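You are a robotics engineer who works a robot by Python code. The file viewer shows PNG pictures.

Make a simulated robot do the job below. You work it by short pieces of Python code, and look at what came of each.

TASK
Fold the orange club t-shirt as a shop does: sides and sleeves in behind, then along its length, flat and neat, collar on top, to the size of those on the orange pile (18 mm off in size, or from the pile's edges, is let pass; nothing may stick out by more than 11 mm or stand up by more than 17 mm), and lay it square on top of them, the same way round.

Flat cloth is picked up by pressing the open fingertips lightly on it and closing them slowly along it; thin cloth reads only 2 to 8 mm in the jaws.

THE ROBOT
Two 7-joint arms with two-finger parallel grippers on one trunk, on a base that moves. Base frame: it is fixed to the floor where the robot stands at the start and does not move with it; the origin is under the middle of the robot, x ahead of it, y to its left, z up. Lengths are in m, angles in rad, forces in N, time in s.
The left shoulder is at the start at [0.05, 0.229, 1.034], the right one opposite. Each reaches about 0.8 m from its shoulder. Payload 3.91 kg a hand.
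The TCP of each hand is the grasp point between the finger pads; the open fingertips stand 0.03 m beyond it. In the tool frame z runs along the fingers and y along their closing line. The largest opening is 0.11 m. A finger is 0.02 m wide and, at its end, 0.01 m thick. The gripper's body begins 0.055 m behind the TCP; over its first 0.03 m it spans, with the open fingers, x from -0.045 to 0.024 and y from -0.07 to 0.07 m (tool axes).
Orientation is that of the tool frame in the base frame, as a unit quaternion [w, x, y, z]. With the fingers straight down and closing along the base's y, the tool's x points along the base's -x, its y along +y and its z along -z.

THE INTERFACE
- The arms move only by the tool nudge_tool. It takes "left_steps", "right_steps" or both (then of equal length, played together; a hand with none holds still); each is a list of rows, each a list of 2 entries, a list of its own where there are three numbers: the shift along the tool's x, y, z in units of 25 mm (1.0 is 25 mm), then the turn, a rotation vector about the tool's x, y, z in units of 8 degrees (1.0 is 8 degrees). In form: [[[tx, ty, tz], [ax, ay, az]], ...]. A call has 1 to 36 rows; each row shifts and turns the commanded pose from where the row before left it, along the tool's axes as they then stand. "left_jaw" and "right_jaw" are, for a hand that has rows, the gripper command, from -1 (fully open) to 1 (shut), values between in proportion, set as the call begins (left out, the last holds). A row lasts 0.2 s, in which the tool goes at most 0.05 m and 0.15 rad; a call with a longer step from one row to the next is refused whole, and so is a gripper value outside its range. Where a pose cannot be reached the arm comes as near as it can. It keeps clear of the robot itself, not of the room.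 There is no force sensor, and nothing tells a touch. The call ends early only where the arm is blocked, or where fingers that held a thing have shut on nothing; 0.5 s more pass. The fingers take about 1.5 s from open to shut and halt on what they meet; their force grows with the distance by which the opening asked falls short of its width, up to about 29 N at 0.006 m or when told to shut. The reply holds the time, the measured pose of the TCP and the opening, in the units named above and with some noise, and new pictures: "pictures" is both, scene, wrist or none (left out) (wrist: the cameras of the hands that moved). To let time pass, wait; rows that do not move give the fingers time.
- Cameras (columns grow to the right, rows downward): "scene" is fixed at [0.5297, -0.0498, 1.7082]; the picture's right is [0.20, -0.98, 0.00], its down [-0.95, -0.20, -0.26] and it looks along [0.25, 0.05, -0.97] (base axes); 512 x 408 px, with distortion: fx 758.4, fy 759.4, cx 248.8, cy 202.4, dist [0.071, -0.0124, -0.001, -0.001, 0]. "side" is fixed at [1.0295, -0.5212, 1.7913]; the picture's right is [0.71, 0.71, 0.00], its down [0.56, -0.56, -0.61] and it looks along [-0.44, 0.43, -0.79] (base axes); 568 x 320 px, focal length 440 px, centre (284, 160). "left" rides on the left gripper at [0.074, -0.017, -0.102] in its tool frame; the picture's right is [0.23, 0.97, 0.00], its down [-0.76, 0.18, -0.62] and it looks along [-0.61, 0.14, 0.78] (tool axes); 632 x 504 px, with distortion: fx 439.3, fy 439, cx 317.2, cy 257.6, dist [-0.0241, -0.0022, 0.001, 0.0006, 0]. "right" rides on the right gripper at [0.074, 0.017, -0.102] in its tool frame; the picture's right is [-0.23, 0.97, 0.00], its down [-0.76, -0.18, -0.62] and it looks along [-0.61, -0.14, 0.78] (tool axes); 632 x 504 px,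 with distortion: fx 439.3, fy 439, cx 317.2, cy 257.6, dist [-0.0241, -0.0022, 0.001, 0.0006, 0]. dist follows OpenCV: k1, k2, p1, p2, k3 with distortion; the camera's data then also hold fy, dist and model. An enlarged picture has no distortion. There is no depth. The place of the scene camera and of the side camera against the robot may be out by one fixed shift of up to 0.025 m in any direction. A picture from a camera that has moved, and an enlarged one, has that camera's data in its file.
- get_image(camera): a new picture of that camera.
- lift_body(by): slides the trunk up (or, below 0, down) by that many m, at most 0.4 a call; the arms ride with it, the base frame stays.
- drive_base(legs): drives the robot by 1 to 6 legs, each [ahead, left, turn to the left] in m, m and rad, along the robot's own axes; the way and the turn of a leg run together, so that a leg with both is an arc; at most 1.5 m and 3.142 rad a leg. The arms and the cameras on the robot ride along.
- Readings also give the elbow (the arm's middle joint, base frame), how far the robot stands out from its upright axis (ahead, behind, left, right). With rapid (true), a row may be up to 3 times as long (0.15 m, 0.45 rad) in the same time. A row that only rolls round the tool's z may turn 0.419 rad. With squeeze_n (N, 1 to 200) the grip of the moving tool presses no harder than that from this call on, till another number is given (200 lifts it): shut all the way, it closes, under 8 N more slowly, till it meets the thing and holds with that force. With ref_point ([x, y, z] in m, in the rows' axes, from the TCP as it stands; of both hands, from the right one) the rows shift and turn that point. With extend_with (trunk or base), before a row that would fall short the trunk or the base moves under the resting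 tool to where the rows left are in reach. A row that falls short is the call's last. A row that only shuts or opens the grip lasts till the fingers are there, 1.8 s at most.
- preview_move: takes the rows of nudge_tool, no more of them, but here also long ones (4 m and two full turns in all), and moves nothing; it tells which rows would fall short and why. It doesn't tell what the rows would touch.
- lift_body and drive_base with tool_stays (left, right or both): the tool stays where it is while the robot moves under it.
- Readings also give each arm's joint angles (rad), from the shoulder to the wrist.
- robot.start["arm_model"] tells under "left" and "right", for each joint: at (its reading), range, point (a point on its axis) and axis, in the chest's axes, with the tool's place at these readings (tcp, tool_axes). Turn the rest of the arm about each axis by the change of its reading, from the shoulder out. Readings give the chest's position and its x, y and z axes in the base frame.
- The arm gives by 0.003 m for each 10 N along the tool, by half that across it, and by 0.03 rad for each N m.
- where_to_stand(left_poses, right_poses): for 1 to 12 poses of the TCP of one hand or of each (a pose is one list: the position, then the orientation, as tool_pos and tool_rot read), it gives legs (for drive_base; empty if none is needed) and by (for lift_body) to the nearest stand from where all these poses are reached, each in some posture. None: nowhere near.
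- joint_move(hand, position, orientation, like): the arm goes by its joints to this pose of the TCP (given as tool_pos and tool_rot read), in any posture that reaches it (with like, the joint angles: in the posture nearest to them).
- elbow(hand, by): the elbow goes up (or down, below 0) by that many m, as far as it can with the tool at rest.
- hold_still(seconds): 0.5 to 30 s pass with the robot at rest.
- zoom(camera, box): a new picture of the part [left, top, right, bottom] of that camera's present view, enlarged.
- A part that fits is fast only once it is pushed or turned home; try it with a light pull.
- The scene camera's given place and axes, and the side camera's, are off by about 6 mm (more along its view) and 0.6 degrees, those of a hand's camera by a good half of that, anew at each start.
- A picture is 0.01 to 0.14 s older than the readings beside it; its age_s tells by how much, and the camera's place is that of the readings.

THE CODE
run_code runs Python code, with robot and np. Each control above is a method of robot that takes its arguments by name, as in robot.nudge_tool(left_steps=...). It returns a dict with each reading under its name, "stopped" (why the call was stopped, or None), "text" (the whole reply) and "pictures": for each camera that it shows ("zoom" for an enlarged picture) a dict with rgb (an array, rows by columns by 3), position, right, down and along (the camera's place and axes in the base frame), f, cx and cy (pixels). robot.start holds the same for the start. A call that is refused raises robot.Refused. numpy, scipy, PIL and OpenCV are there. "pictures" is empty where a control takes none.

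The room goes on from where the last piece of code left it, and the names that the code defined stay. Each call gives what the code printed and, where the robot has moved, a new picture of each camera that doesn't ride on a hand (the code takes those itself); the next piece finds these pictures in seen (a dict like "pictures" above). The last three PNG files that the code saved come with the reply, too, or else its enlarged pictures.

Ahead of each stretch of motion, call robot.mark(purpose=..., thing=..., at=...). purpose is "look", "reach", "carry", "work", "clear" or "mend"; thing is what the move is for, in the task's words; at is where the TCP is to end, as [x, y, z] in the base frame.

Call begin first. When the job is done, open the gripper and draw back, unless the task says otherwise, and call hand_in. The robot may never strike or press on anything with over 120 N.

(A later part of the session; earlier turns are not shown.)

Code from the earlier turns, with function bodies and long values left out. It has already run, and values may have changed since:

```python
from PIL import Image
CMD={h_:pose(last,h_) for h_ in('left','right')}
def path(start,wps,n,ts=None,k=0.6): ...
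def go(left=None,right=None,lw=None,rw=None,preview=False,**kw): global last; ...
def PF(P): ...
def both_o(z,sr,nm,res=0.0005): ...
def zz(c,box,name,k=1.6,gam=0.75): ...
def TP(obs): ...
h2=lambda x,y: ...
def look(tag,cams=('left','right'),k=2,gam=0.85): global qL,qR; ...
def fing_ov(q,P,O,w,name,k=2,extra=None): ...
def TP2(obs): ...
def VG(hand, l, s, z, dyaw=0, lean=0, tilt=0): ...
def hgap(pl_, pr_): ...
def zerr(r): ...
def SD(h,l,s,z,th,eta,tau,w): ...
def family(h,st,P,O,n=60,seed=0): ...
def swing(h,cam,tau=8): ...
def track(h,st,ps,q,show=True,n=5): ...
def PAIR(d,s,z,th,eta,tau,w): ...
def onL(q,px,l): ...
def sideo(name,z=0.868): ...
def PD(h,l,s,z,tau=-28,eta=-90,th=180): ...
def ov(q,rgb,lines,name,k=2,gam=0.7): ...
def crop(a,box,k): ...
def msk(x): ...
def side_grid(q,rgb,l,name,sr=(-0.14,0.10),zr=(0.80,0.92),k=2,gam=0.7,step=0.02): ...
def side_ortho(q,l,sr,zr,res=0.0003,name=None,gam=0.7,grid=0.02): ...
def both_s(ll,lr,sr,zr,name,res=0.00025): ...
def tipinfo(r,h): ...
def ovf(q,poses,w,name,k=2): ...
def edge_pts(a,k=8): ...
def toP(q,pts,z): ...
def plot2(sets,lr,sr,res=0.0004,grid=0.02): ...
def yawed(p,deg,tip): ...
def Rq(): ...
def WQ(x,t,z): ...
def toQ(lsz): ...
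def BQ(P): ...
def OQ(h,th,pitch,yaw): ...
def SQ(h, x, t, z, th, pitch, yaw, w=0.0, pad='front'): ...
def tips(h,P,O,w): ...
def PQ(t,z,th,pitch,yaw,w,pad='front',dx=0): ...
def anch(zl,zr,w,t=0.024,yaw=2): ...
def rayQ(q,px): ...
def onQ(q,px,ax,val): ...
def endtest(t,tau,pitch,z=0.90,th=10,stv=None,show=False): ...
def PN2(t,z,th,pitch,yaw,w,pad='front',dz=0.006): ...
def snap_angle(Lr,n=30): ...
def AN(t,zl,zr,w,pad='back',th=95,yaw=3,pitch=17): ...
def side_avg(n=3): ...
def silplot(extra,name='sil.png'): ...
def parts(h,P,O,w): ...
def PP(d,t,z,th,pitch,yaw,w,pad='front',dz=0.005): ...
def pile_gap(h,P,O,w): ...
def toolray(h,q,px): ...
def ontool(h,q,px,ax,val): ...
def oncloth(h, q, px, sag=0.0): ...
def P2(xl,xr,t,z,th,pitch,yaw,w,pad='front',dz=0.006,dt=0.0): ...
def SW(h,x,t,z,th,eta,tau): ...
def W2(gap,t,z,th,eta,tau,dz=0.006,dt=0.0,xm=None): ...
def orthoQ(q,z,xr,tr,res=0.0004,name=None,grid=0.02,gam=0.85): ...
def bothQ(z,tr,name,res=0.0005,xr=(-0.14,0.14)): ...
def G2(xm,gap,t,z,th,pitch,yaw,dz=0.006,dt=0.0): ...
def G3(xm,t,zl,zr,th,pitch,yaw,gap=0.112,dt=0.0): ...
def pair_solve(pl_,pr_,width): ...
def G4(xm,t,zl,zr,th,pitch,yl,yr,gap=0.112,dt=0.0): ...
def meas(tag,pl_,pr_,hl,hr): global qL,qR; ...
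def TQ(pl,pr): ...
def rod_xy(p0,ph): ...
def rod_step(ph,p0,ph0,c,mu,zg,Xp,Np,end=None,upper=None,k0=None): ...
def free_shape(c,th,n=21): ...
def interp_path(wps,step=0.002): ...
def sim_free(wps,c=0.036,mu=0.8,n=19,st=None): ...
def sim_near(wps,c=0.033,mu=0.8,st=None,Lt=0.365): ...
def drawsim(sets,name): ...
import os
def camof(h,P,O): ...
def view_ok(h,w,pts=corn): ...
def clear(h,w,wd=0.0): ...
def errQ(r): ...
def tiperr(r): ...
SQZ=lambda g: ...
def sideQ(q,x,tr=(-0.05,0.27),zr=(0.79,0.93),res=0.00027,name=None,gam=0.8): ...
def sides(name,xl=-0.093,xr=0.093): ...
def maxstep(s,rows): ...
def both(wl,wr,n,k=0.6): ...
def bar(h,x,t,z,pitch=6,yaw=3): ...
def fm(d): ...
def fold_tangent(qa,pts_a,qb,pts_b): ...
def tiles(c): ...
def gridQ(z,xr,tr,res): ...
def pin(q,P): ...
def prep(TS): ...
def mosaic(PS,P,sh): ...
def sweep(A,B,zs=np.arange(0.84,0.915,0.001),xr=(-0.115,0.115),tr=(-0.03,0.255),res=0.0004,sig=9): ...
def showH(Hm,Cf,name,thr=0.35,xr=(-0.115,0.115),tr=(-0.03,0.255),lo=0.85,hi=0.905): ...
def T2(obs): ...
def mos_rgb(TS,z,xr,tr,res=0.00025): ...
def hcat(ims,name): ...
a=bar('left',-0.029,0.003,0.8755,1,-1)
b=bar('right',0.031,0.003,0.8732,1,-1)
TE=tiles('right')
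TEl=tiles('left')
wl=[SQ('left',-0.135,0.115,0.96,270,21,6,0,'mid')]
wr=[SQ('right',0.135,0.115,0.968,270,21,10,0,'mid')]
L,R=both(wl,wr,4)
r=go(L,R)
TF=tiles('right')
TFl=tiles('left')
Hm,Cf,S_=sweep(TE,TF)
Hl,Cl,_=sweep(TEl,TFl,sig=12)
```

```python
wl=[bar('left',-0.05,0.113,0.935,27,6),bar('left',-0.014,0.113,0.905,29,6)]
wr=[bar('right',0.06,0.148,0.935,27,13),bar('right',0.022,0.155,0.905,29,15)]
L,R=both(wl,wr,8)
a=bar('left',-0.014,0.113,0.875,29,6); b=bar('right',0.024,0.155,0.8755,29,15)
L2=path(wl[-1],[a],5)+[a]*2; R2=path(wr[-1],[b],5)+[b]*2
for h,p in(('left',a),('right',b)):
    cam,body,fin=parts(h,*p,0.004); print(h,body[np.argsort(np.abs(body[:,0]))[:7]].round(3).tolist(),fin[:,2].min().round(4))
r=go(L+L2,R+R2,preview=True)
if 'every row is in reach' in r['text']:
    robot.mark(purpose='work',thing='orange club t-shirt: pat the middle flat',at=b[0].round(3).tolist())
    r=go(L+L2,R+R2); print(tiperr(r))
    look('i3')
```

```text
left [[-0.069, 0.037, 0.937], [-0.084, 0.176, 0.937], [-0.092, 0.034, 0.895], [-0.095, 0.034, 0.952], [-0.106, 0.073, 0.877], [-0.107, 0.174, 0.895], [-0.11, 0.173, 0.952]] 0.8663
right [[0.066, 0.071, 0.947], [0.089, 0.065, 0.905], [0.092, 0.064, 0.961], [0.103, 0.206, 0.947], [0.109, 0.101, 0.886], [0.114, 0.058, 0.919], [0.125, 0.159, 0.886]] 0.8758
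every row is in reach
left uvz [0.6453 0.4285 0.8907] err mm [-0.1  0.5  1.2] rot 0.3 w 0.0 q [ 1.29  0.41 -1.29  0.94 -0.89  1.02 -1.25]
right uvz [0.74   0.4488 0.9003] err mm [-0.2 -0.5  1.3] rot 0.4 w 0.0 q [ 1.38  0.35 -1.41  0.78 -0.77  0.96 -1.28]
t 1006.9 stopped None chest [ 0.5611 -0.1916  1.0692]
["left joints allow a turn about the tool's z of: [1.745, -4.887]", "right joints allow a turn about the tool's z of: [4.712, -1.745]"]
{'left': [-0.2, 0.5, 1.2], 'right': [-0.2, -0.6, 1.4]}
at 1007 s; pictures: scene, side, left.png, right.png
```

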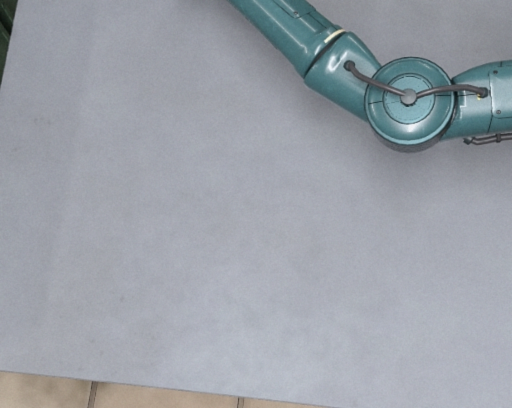

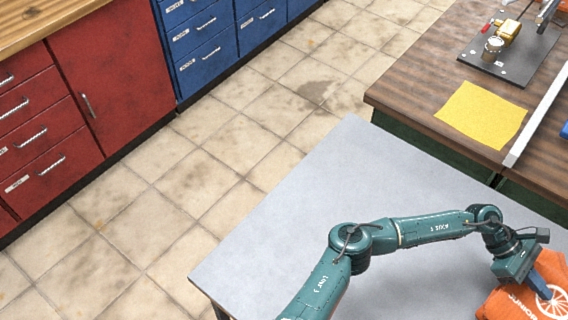

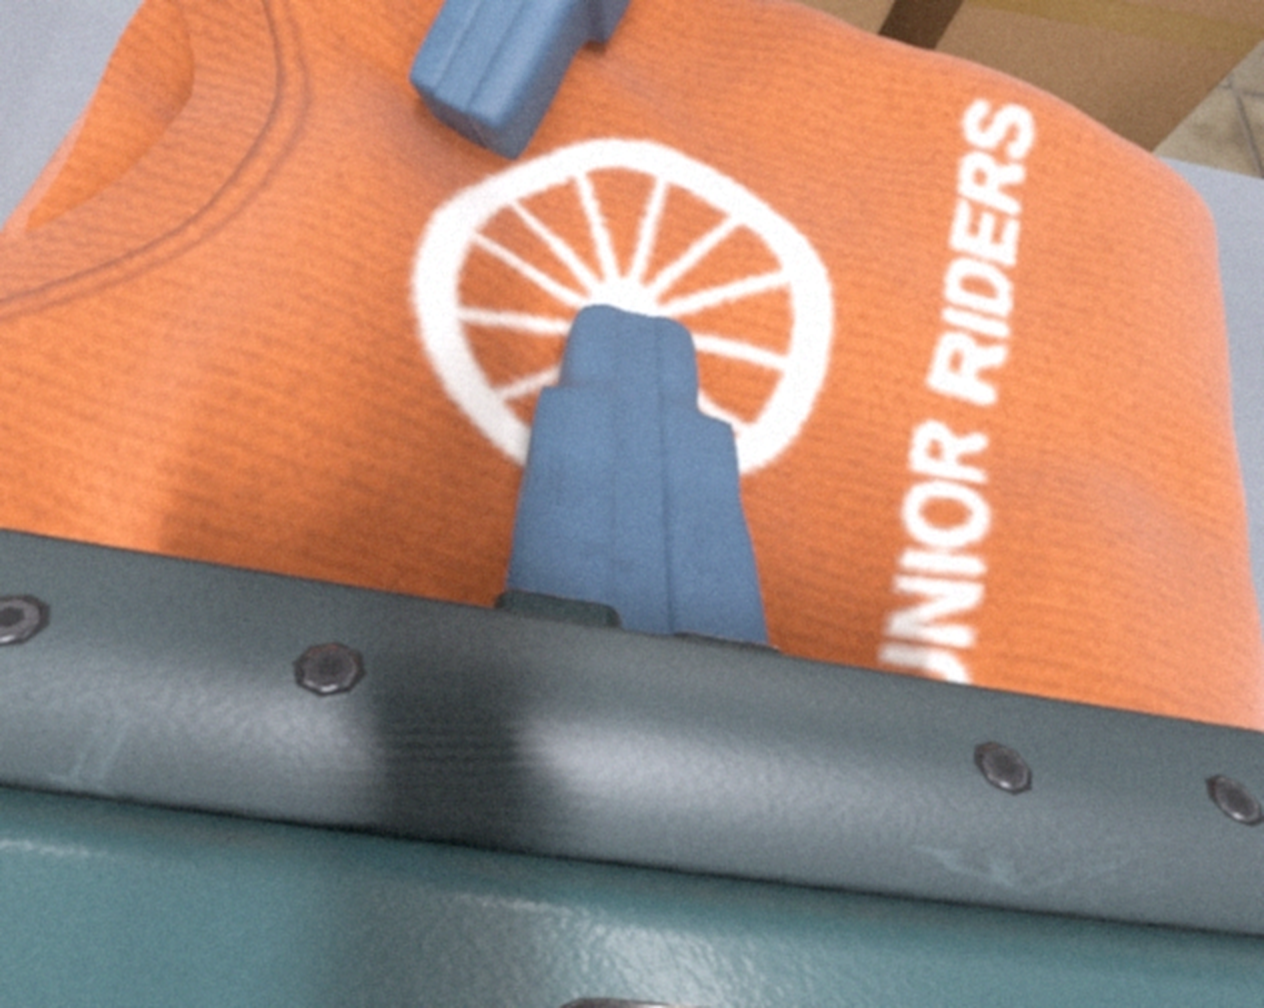

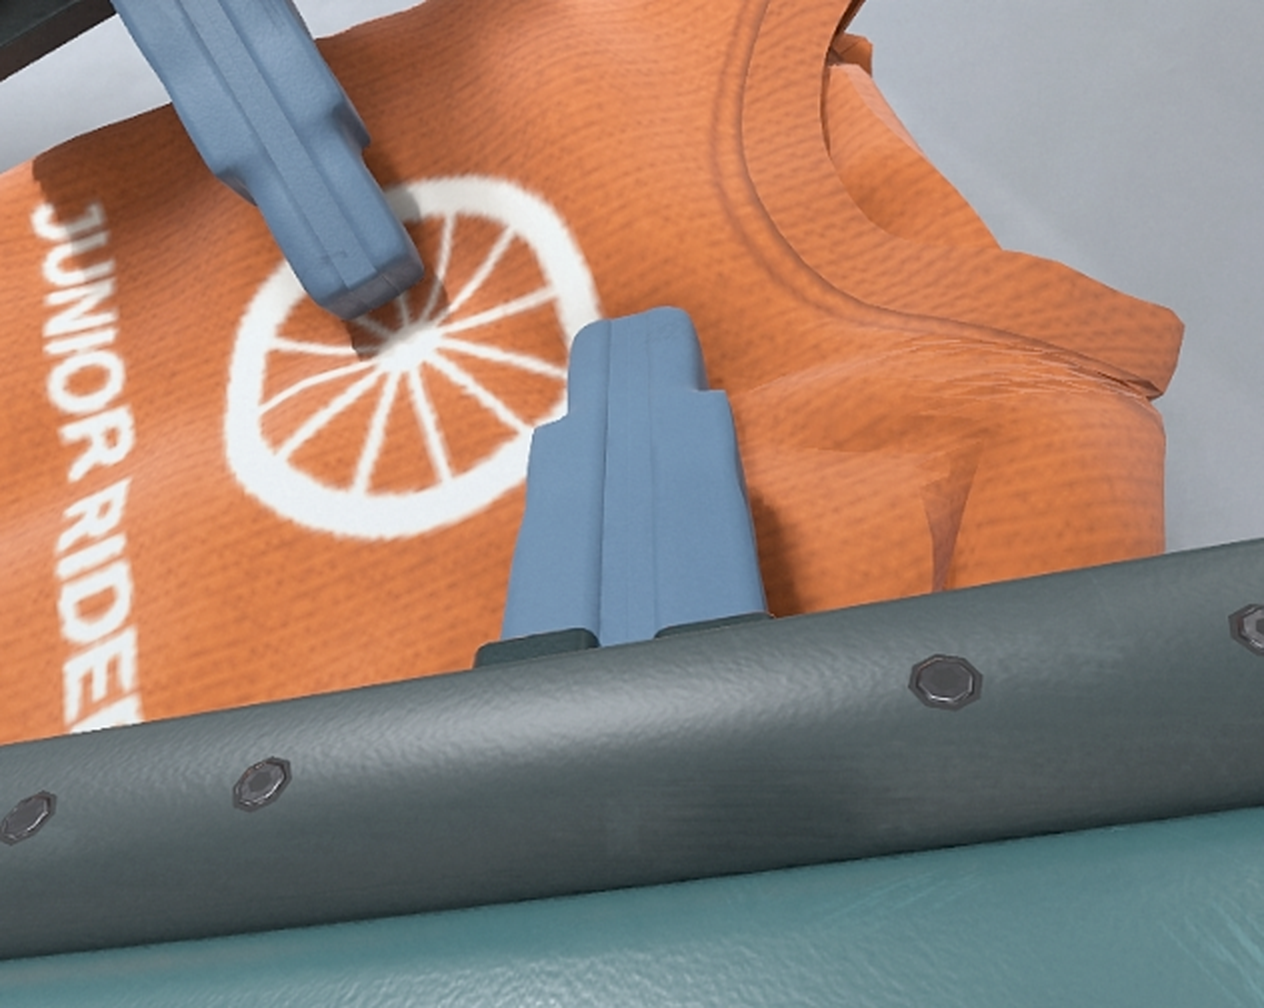

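```python
a=bar('left',-0.014,0.113,0.873,29,6); b=bar('right',0.024,0.155,0.8735,29,15)
L0=[a]*3; R0=[b]*3
wl=[bar('left',-0.016,0.11,0.90,28,6),bar('left',-0.028,0.07,0.918,16,3),bar('left',-0.029,0.022,0.906,4,0)]
wr=[bar('right',0.028,0.155,0.903,28,15),bar('right',0.112,0.158,0.912,12,19),bar('right',0.114,0.161,0.868,3,20)]
n=13; L=path(a,wl,n); R=path(b,wr,n)
a2=bar('left',-0.029,0.028,0.8765,3,0); b2=bar('right',0.0955,0.161,0.8675,3,20)
L2=path(wl[-1],[a2],6); R2=path(wr[-1],[b2],6)
print(maxstep(a,L),maxstep(b,R)); print([ (round(BQ(p[0]+p[1][:,2]*0.03)[0],3),round(BQ(p[0]+p[1][:,2]*0.03)[2],3)) for p in R])
r=go(L0+L+L2,R0+R+R2,preview=True)
if 'every row is in reach' in r['text']:
    robot.mark(purpose='work',thing='orange club t-shirt: press behind the fold, tuck the right hem corner in',at=b2[0].round(3).tolist())
    r=go(L0+L+L2,R0+R+R2); print(tiperr(r))
    look('i4')
```

```text
(np.float64(0.012427236459080088), 0.05410413609621213) (np.float64(0.021605251508219535), 0.053067175588761284)
[(np.float64(0.025), np.float64(0.894)), (np.float64(0.027), np.float64(0.909)), (np.float64(0.031), np.float64(0.913)), (np.float64(0.042), np.float64(0.914)), (np.float64(0.059), np.float64(0.916)), (np.float64(0.081), np.float64(0.917)), (np.float64(0.1), np.float64(0.919)), (np.float64(0.111), np.float64(0.92)), (np.float64(0.113), np.float64(0.919)), (np.float64(0.113), np.float64(0.909)), (np.float64(0.114), np.float64(0.896)), (np.float64(0.114), np.float64(0.885)), (np.float64(0.114), np.float64(0.877))]
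every row is in reach
left uvz [0.612  0.3523 0.8804] err mm [-0.1  1.9  2.3] rot 0.1 w 0.0 q [ 0.92  0.57 -1.03  1.23 -0.58  1.03 -1.59]
right uvz [0.8135 0.4377 0.8786] err mm [-0.3 -0.8  0.5] rot 0.2 w 0.0 q [ 1.1   0.42 -1.08  0.68 -0.45  1.05 -1.73]
t 1012.1 stopped None chest [ 0.5612 -0.1916  1.0687]
["left joints allow a turn about the tool's z of: [1.571, -5.411]", "right joints allow a turn about the tool's z of: [5.061, -1.396]"]
{'left': [-0.4, 1.8, 2.4], 'right': [-0.1, -0.9, 0.5]}
at 1013 s; pictures: scene, side, left.png, right.png
```

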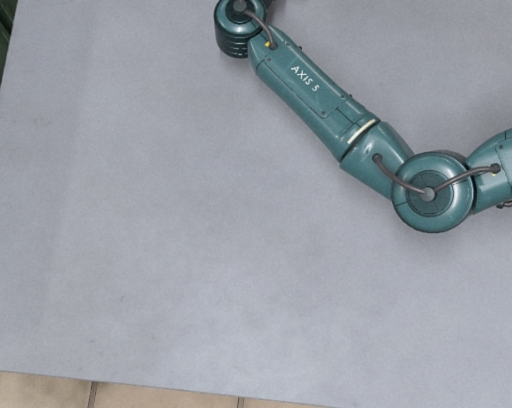

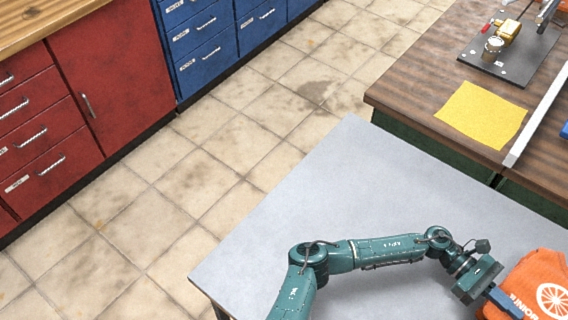

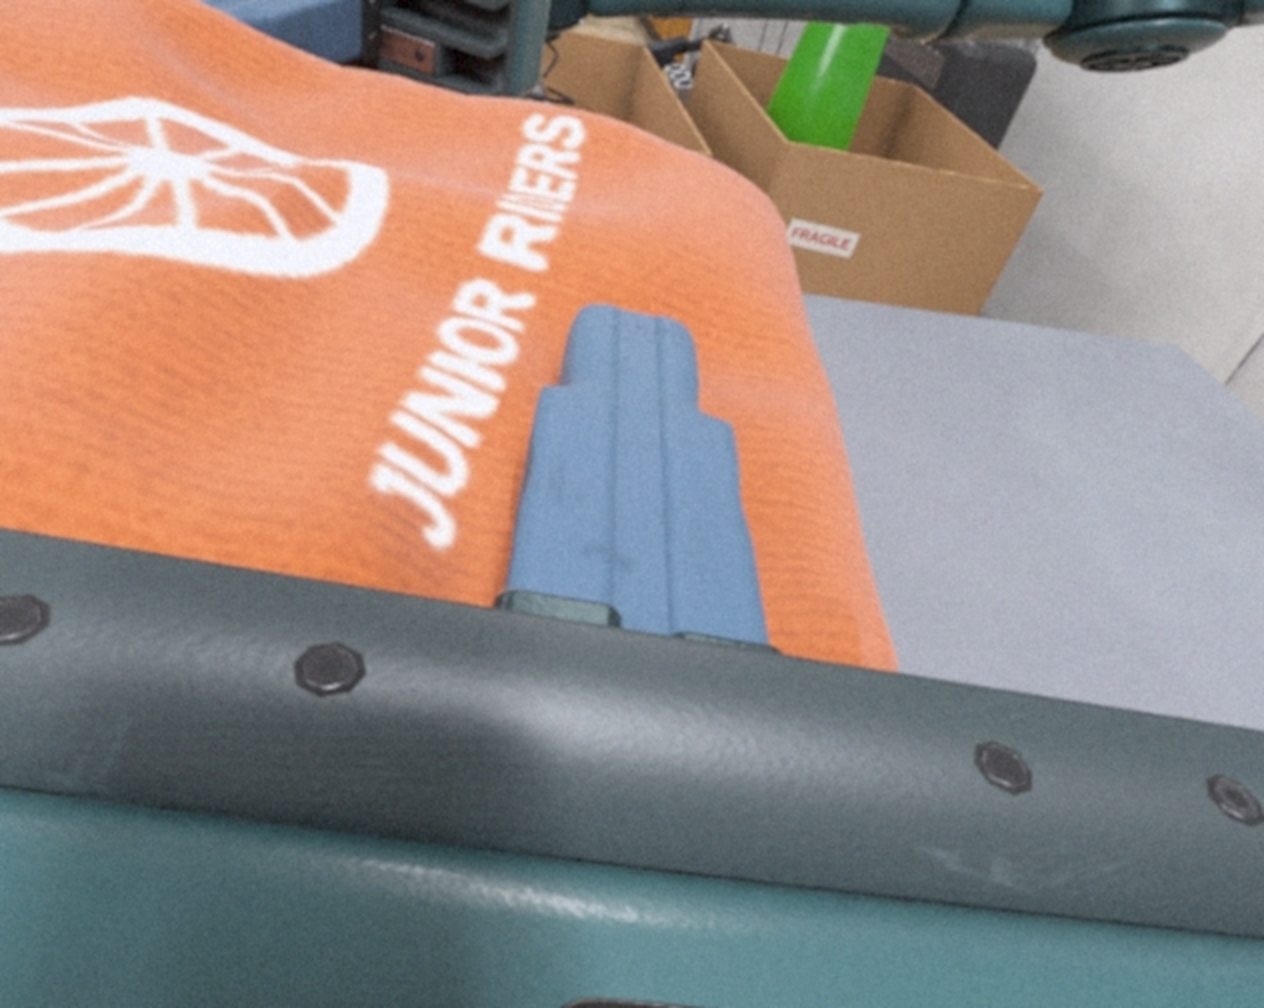

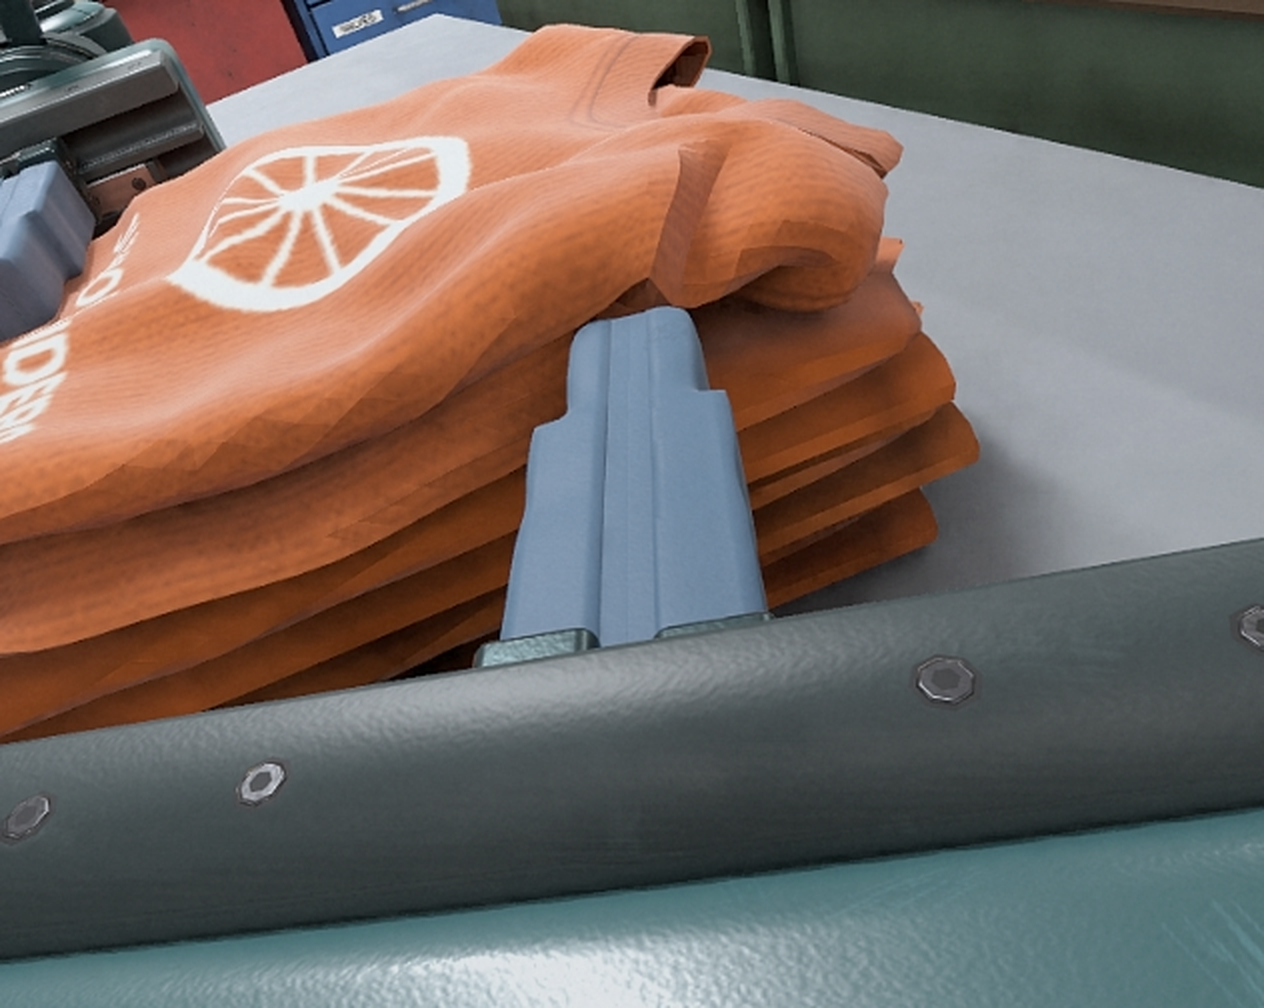

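```python
wl=[bar('left',-0.03,0.028,0.908,5,0),SQ('left',-0.135,0.075,0.96,270,21,6,0,'mid')]
wr=[bar('right',0.112,0.155,0.8695,3,19),bar('right',0.114,0.112,0.868,3,7)]
L=path(CMD['left'],wl,12); b2=bar('right',0.0955,0.108,0.8675,3,6)
R=path(CMD['right'],wr,7)+path(wr[-1],[b2],5)
print(maxstep(CMD['left'],L),maxstep(CMD['right'],R))
r=go(L,R,preview=True)
if 'every row is in reach' in r['text']:
    robot.mark(purpose='work',thing='orange club t-shirt: tuck the right edge in',at=b2[0].round(3).tolist())
    r=go(L,R,rw=0.014); print(tiperr(r))
    wr=[bar('right',0.104,0.108,0.869,3,6),bar('right',0.122,0.10,0.89,7,7),SQ('right',0.135,0.075,0.968,270,21,10,0,'mid')]
    _,R=both(None,wr,10); robot.mark(purpose='clear',thing='orange club t-shirt',at=wr[-1][0].round(3).tolist())
    r=go(None,R,rw=0.0); look('j0',cams=()); TG=tiles('right'); TGl=tiles('left')
    wl=[SQ('left',-0.135,0.115,0.96,270,21,6,0,'mid')]; wr=[SQ('right',0.135,0.115,0.968,270,21,10,0,'mid')]
    robot.mark(purpose='look',thing='orange club t-shirt: size and flatness',at=wr[-1][0].round(3).tolist())
    L,R=both(wl,wr,4); r=go(L,R); look('j1',cams=()); TH_=tiles('right'); THl=tiles('left')
    Hm,Cf,S_=sweep(TG,TH_); showH(Hm,Cf,'h.png')
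    Hl,Cl,_=sweep(TGl,THl,sig=12); showH(Hl,Cl,'hl.png',thr=0.25)
    hcat([mos_rgb(TGl,0.856,(-0.13,-0.055),(-0.03,0.25)),mos_rgb(THl,0.856,(-0.13,-0.055),(-0.03,0.25)),mos_rgb(TG,0.866,(0.055,0.13),(-0.03,0.25)),mos_rgb(TH_,0.866,(0.055,0.13),(-0.03,0.25))],'o1.png')
```

```text
(np.float64(0.018654609335877512), 0.04010414154443643) (np.float64(0.009131183375631879), 0.050669140721285526)
every row is in reach
left uvz [0.5182 0.4143 0.9716] err mm [0.4 2.  0.8] rot 0.3 w 0.0 q [ 1.28  0.76 -1.15  1.2  -0.74  1.16 -1.25]
right uvz [0.8073 0.3921 0.8785] err mm [ 0.2 -1.   0.4] rot 0.3 w 0.014 q [ 1.11  0.44 -1.1   0.67 -0.47  1.31 -1.73]
t 1019.7 stopped None chest [ 0.5612 -0.1914  1.0694]
["left joints allow a turn about the tool's z of: [1.92, -4.887]", "right joints allow a turn about the tool's z of: [5.061, -1.396]"]
{'left': [0.0, 1.9, 0.8], 'right': [0.3, -1.0, 0.4]}
left uvz [0.5184 0.4143 0.9715] err mm [0.7 1.9 0.7] rot 0.4 w 0.0 q [ 1.28  0.76 -1.15  1.2  -0.74  1.16 -1.25]
right uvz [0.8374 0.3517 0.979 ] err mm [-0.2 -0.5  0.2] rot 0.3 w 0.0 q [ 1.36  0.8  -1.28  1.23 -0.66  1.09 -1.26]
t 1022.4 stopped None chest [ 0.5612 -0.1913  1.0691]
["right joints allow a turn about the tool's z of: [4.887, -1.92]"]
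left uvz [0.5255 0.453  0.9715] err mm [0.5 1.4 0.7] rot 0.4 w 0.0 q [ 1.34  0.62 -1.15  0.92 -0.75  1.27 -1.33]
right uvz [0.8454 0.3906 0.9786] err mm [ 0.6 -1.  -0.2] rot 0.2 w 0.0 q [ 1.39  0.65 -1.26  0.96 -0.66  1.2  -1.33]
t 1024.2 stopped None chest [ 0.5613 -0.1913  1.0691]
["left joints allow a turn about the tool's z of: [1.745, -4.712]", "right joints allow a turn about the tool's z of: [4.887, -1.745]"]
at 1024 s; pictures: scene, side, h.png, hl.png, o1.png
```

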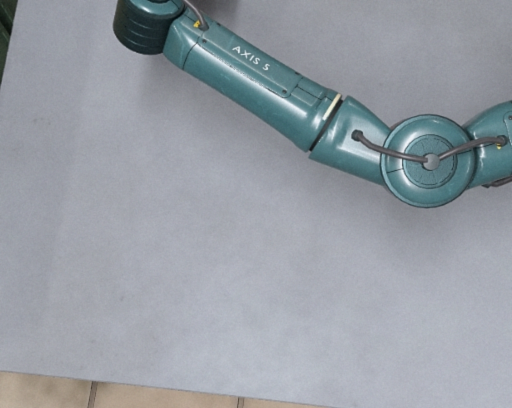

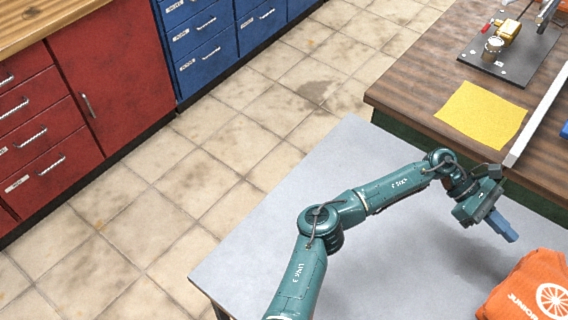

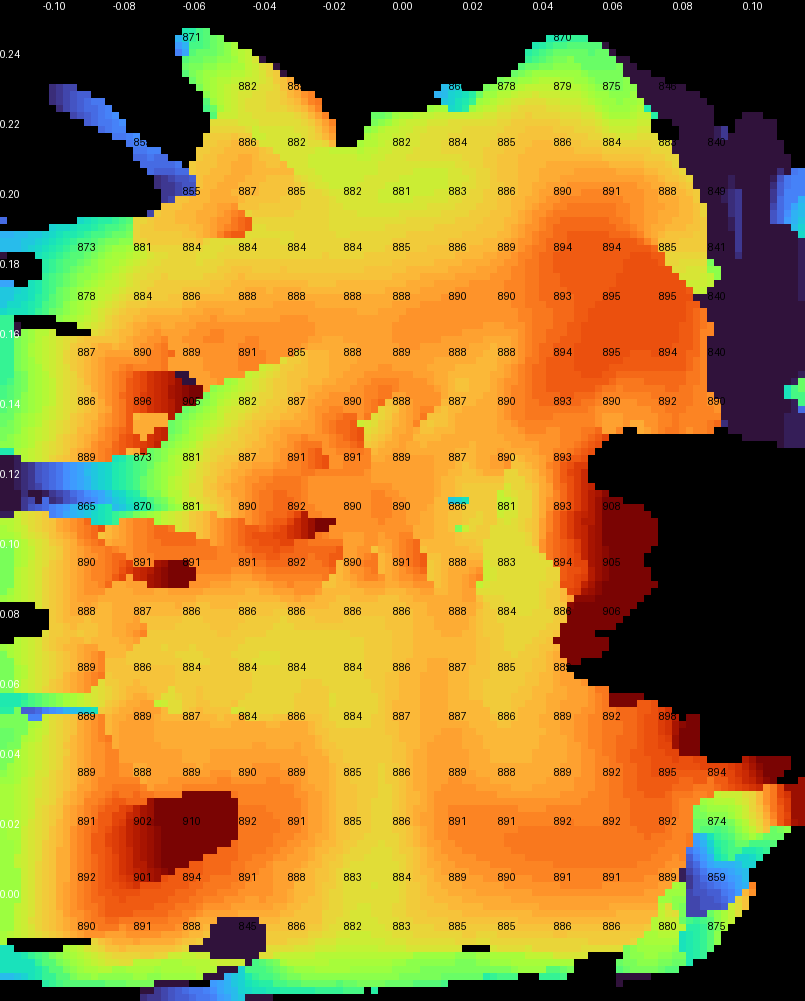

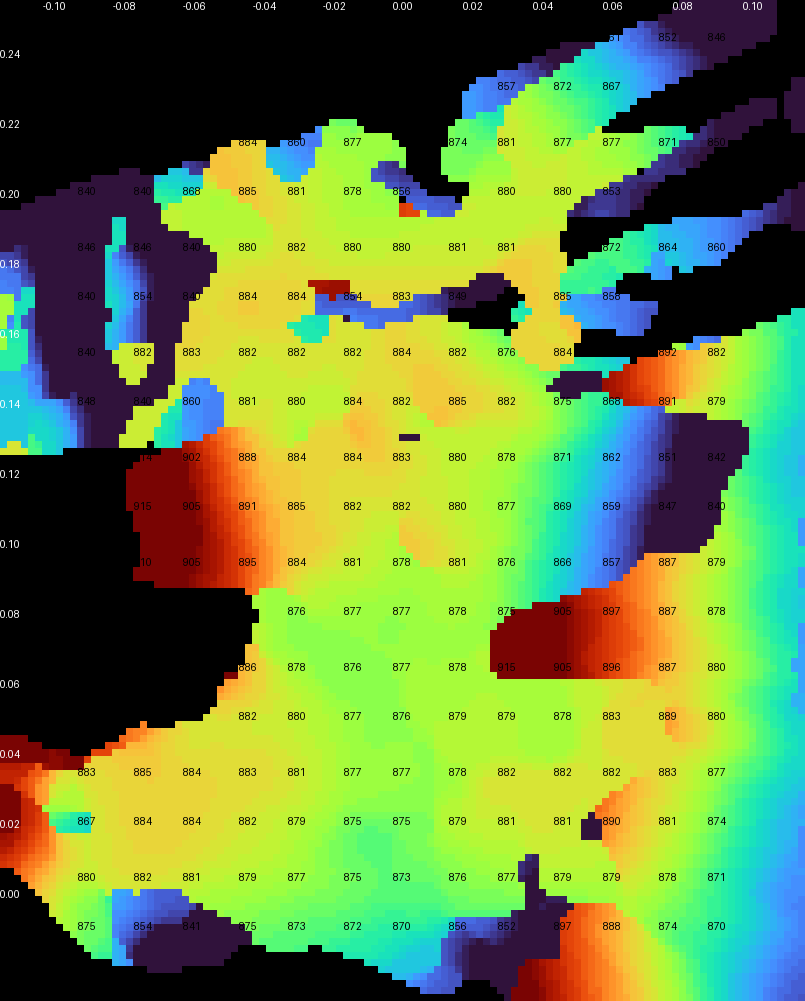

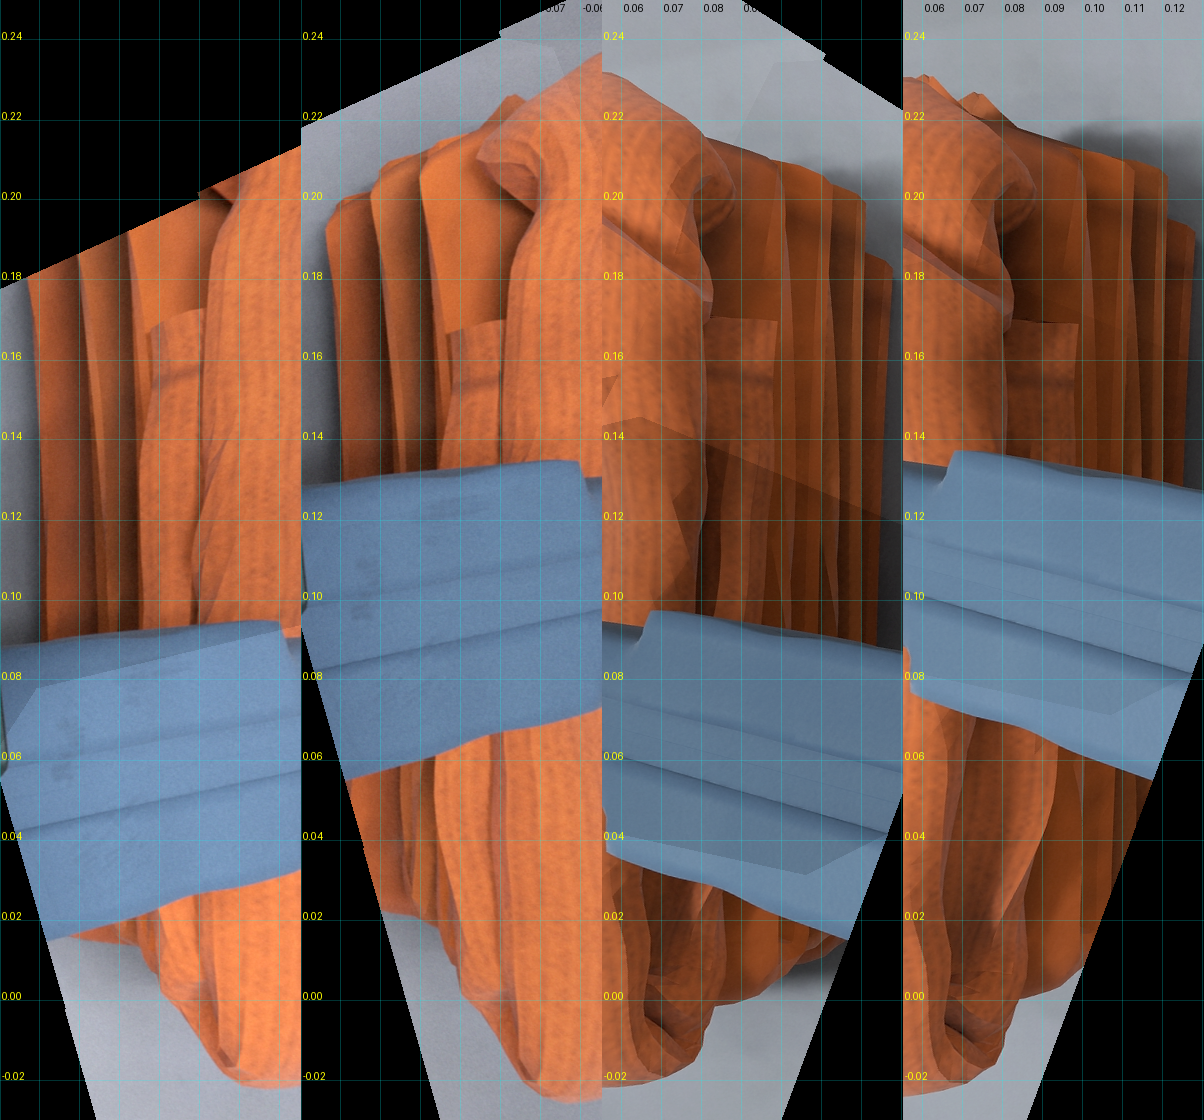

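```python
p1=bar('right',0.094,0.172,0.8675,3,22); p2=bar('right',0.093,0.128,0.8675,3,11)
w1=[bar('right',0.126,0.165,0.90,9,20),bar('right',0.113,0.171,0.868,3,22)]
w2=[bar('right',0.111,0.168,0.869,3,21),bar('right',0.112,0.13,0.868,3,11)]
R=path(CMD['right'],w1,9)+path(w1[-1],[p1],5)+[p1]+path(p1,w2,7)+path(w2[-1],[p2],5)+[p2]
print(len(R),maxstep(CMD['right'],R))
r=go(None,R,preview=True)
if 'every row is in reach' in r['text']:
    robot.mark(purpose='work',thing='orange club t-shirt: tuck the right edge in',at=p2[0].round(3).tolist())
    r=go(None,R); print(tiperr(r)); look('j2')
```

```text
28 (np.float64(0.01668507245459037), 0.058610667157740784)
every row is in reach
left uvz [0.5254 0.4531 0.9715] err mm [0.4 1.4 0.7] rot 0.2 w 0.0 q [ 1.34  0.62 -1.15  0.92 -0.75  1.27 -1.33]
right uvz [0.8079 0.4102 0.8783] err mm [ 0.5 -0.5  0.2] rot 0.2 w 0.0 q [ 1.1   0.42 -1.05  0.66 -0.5   1.23 -1.72]
t 1029.9 stopped None chest [ 0.5612 -0.1914  1.0691]
["right joints allow a turn about the tool's z of: [5.061, -1.396]"]
{'left': [0.2, 1.3, 0.7], 'right': [0.6, -0.5, 0.2]}
at 1030 s; pictures: scene, side, left.png, right.png
```

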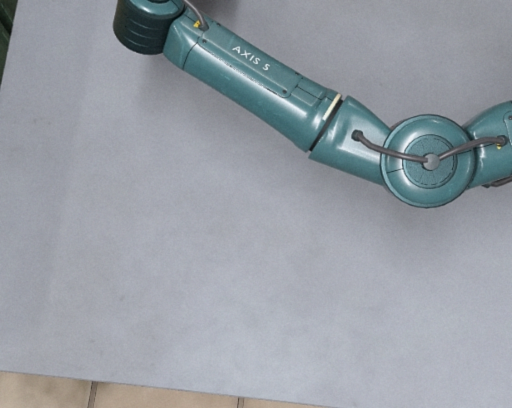

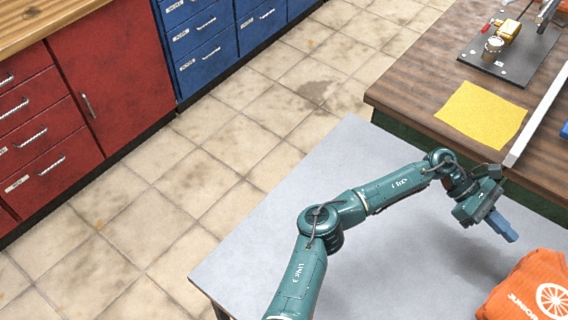

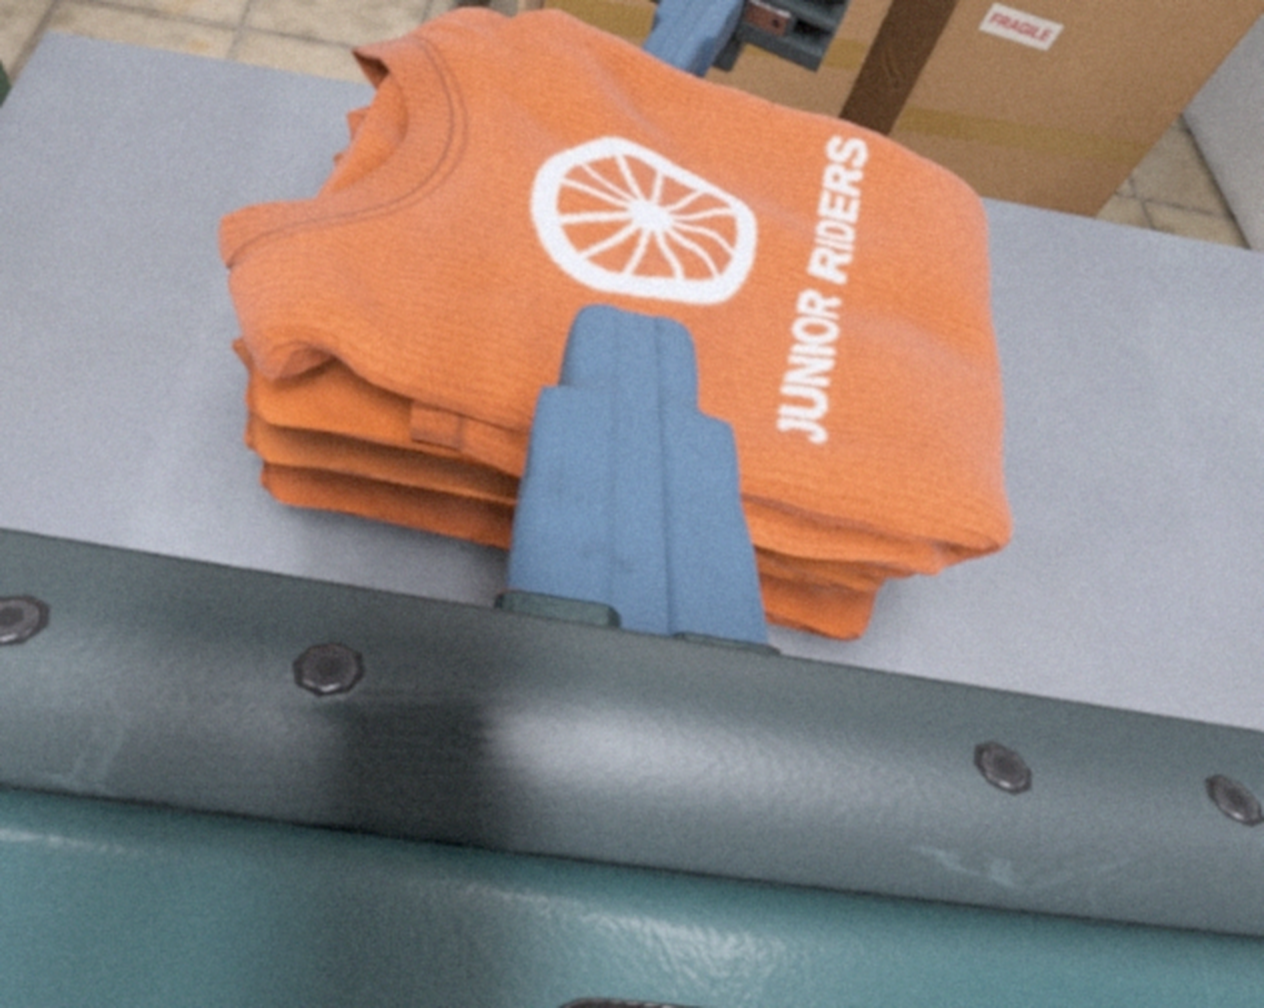

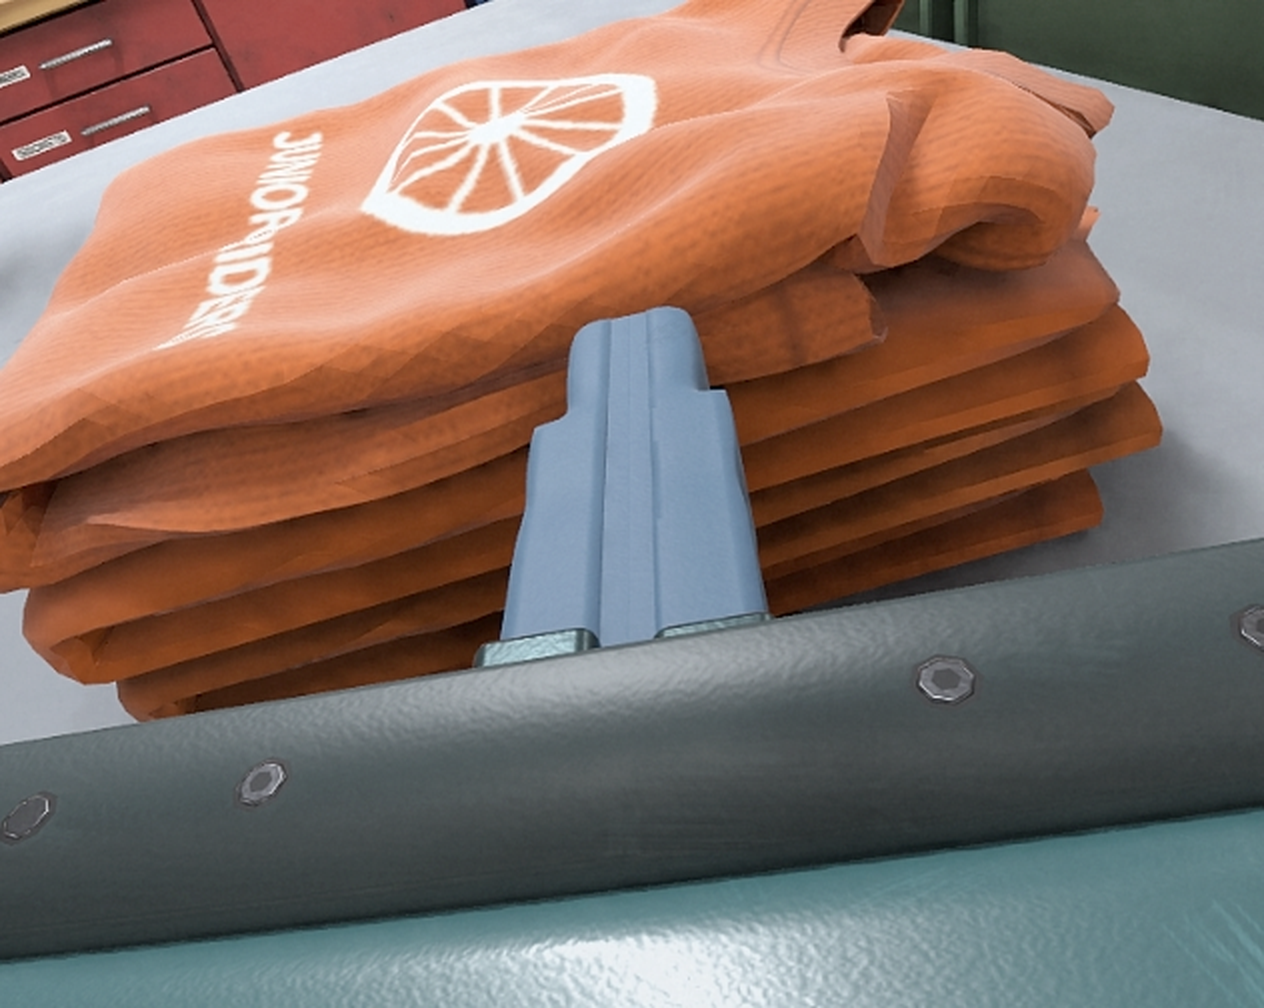

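```python
wr=[bar('right',0.104,0.127,0.869,3,11),bar('right',0.13,0.11,0.878,4,9)]
_,R=both(None,wr,5); robot.mark(purpose='clear',thing='orange club t-shirt',at=SQ('right',0.135,0.075,0.968,270,21,10,0,'mid')[0].round(3).tolist())
r=go(None,R); look('k0',cams=('right',)); os.rename('right.png','low.png')
_,R=both(None,[SQ('right',0.135,0.075,0.968,270,21,10,0,'mid')],7); r=go(None,R); look('k1',cams=('right',)); TI=tiles('right')
hcat([mos_rgb(TG,0.866,(0.055,0.13),(-0.03,0.25)),mos_rgb(TI,0.866,(0.055,0.13),(-0.03,0.25))],'o1.png')
Image.open('low.png').save('low.png')
```

```text
left uvz [0.5253 0.4531 0.9713] err mm [0.3 1.4 0.5] rot 0.2 w 0.0 q [ 1.33  0.62 -1.15  0.92 -0.75  1.27 -1.34]
right uvz [0.8415 0.387  0.8894] err mm [ 0.5 -0.4  0.3] rot 0.1 w 0.0 q [ 1.11  0.53 -1.1   0.73 -0.45  1.29 -1.7 ]
t 1031.4 stopped None chest [ 0.5612 -0.1912  1.0698]
["right joints allow a turn about the tool's z of: [5.061, -1.396]"]
left uvz [0.5255 0.4529 0.9715] err mm [0.5 1.3 0.7] rot 0.2 w 0.0 q [ 1.33  0.62 -1.15  0.92 -0.75  1.27 -1.34]
right uvz [0.8383 0.3509 0.9786] err mm [ 0.6 -1.3 -0.2] rot 0.3 w 0.0 q [ 1.34  0.8  -1.24  1.23 -0.68  1.1  -1.25]
t 1033.3 stopped None chest [ 0.5612 -0.1913  1.0698]
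["right joints allow a turn about the tool's z of: [4.887, -1.92]"]
at 1033 s; pictures: scene, side, right.png, o1.png, low.png
```

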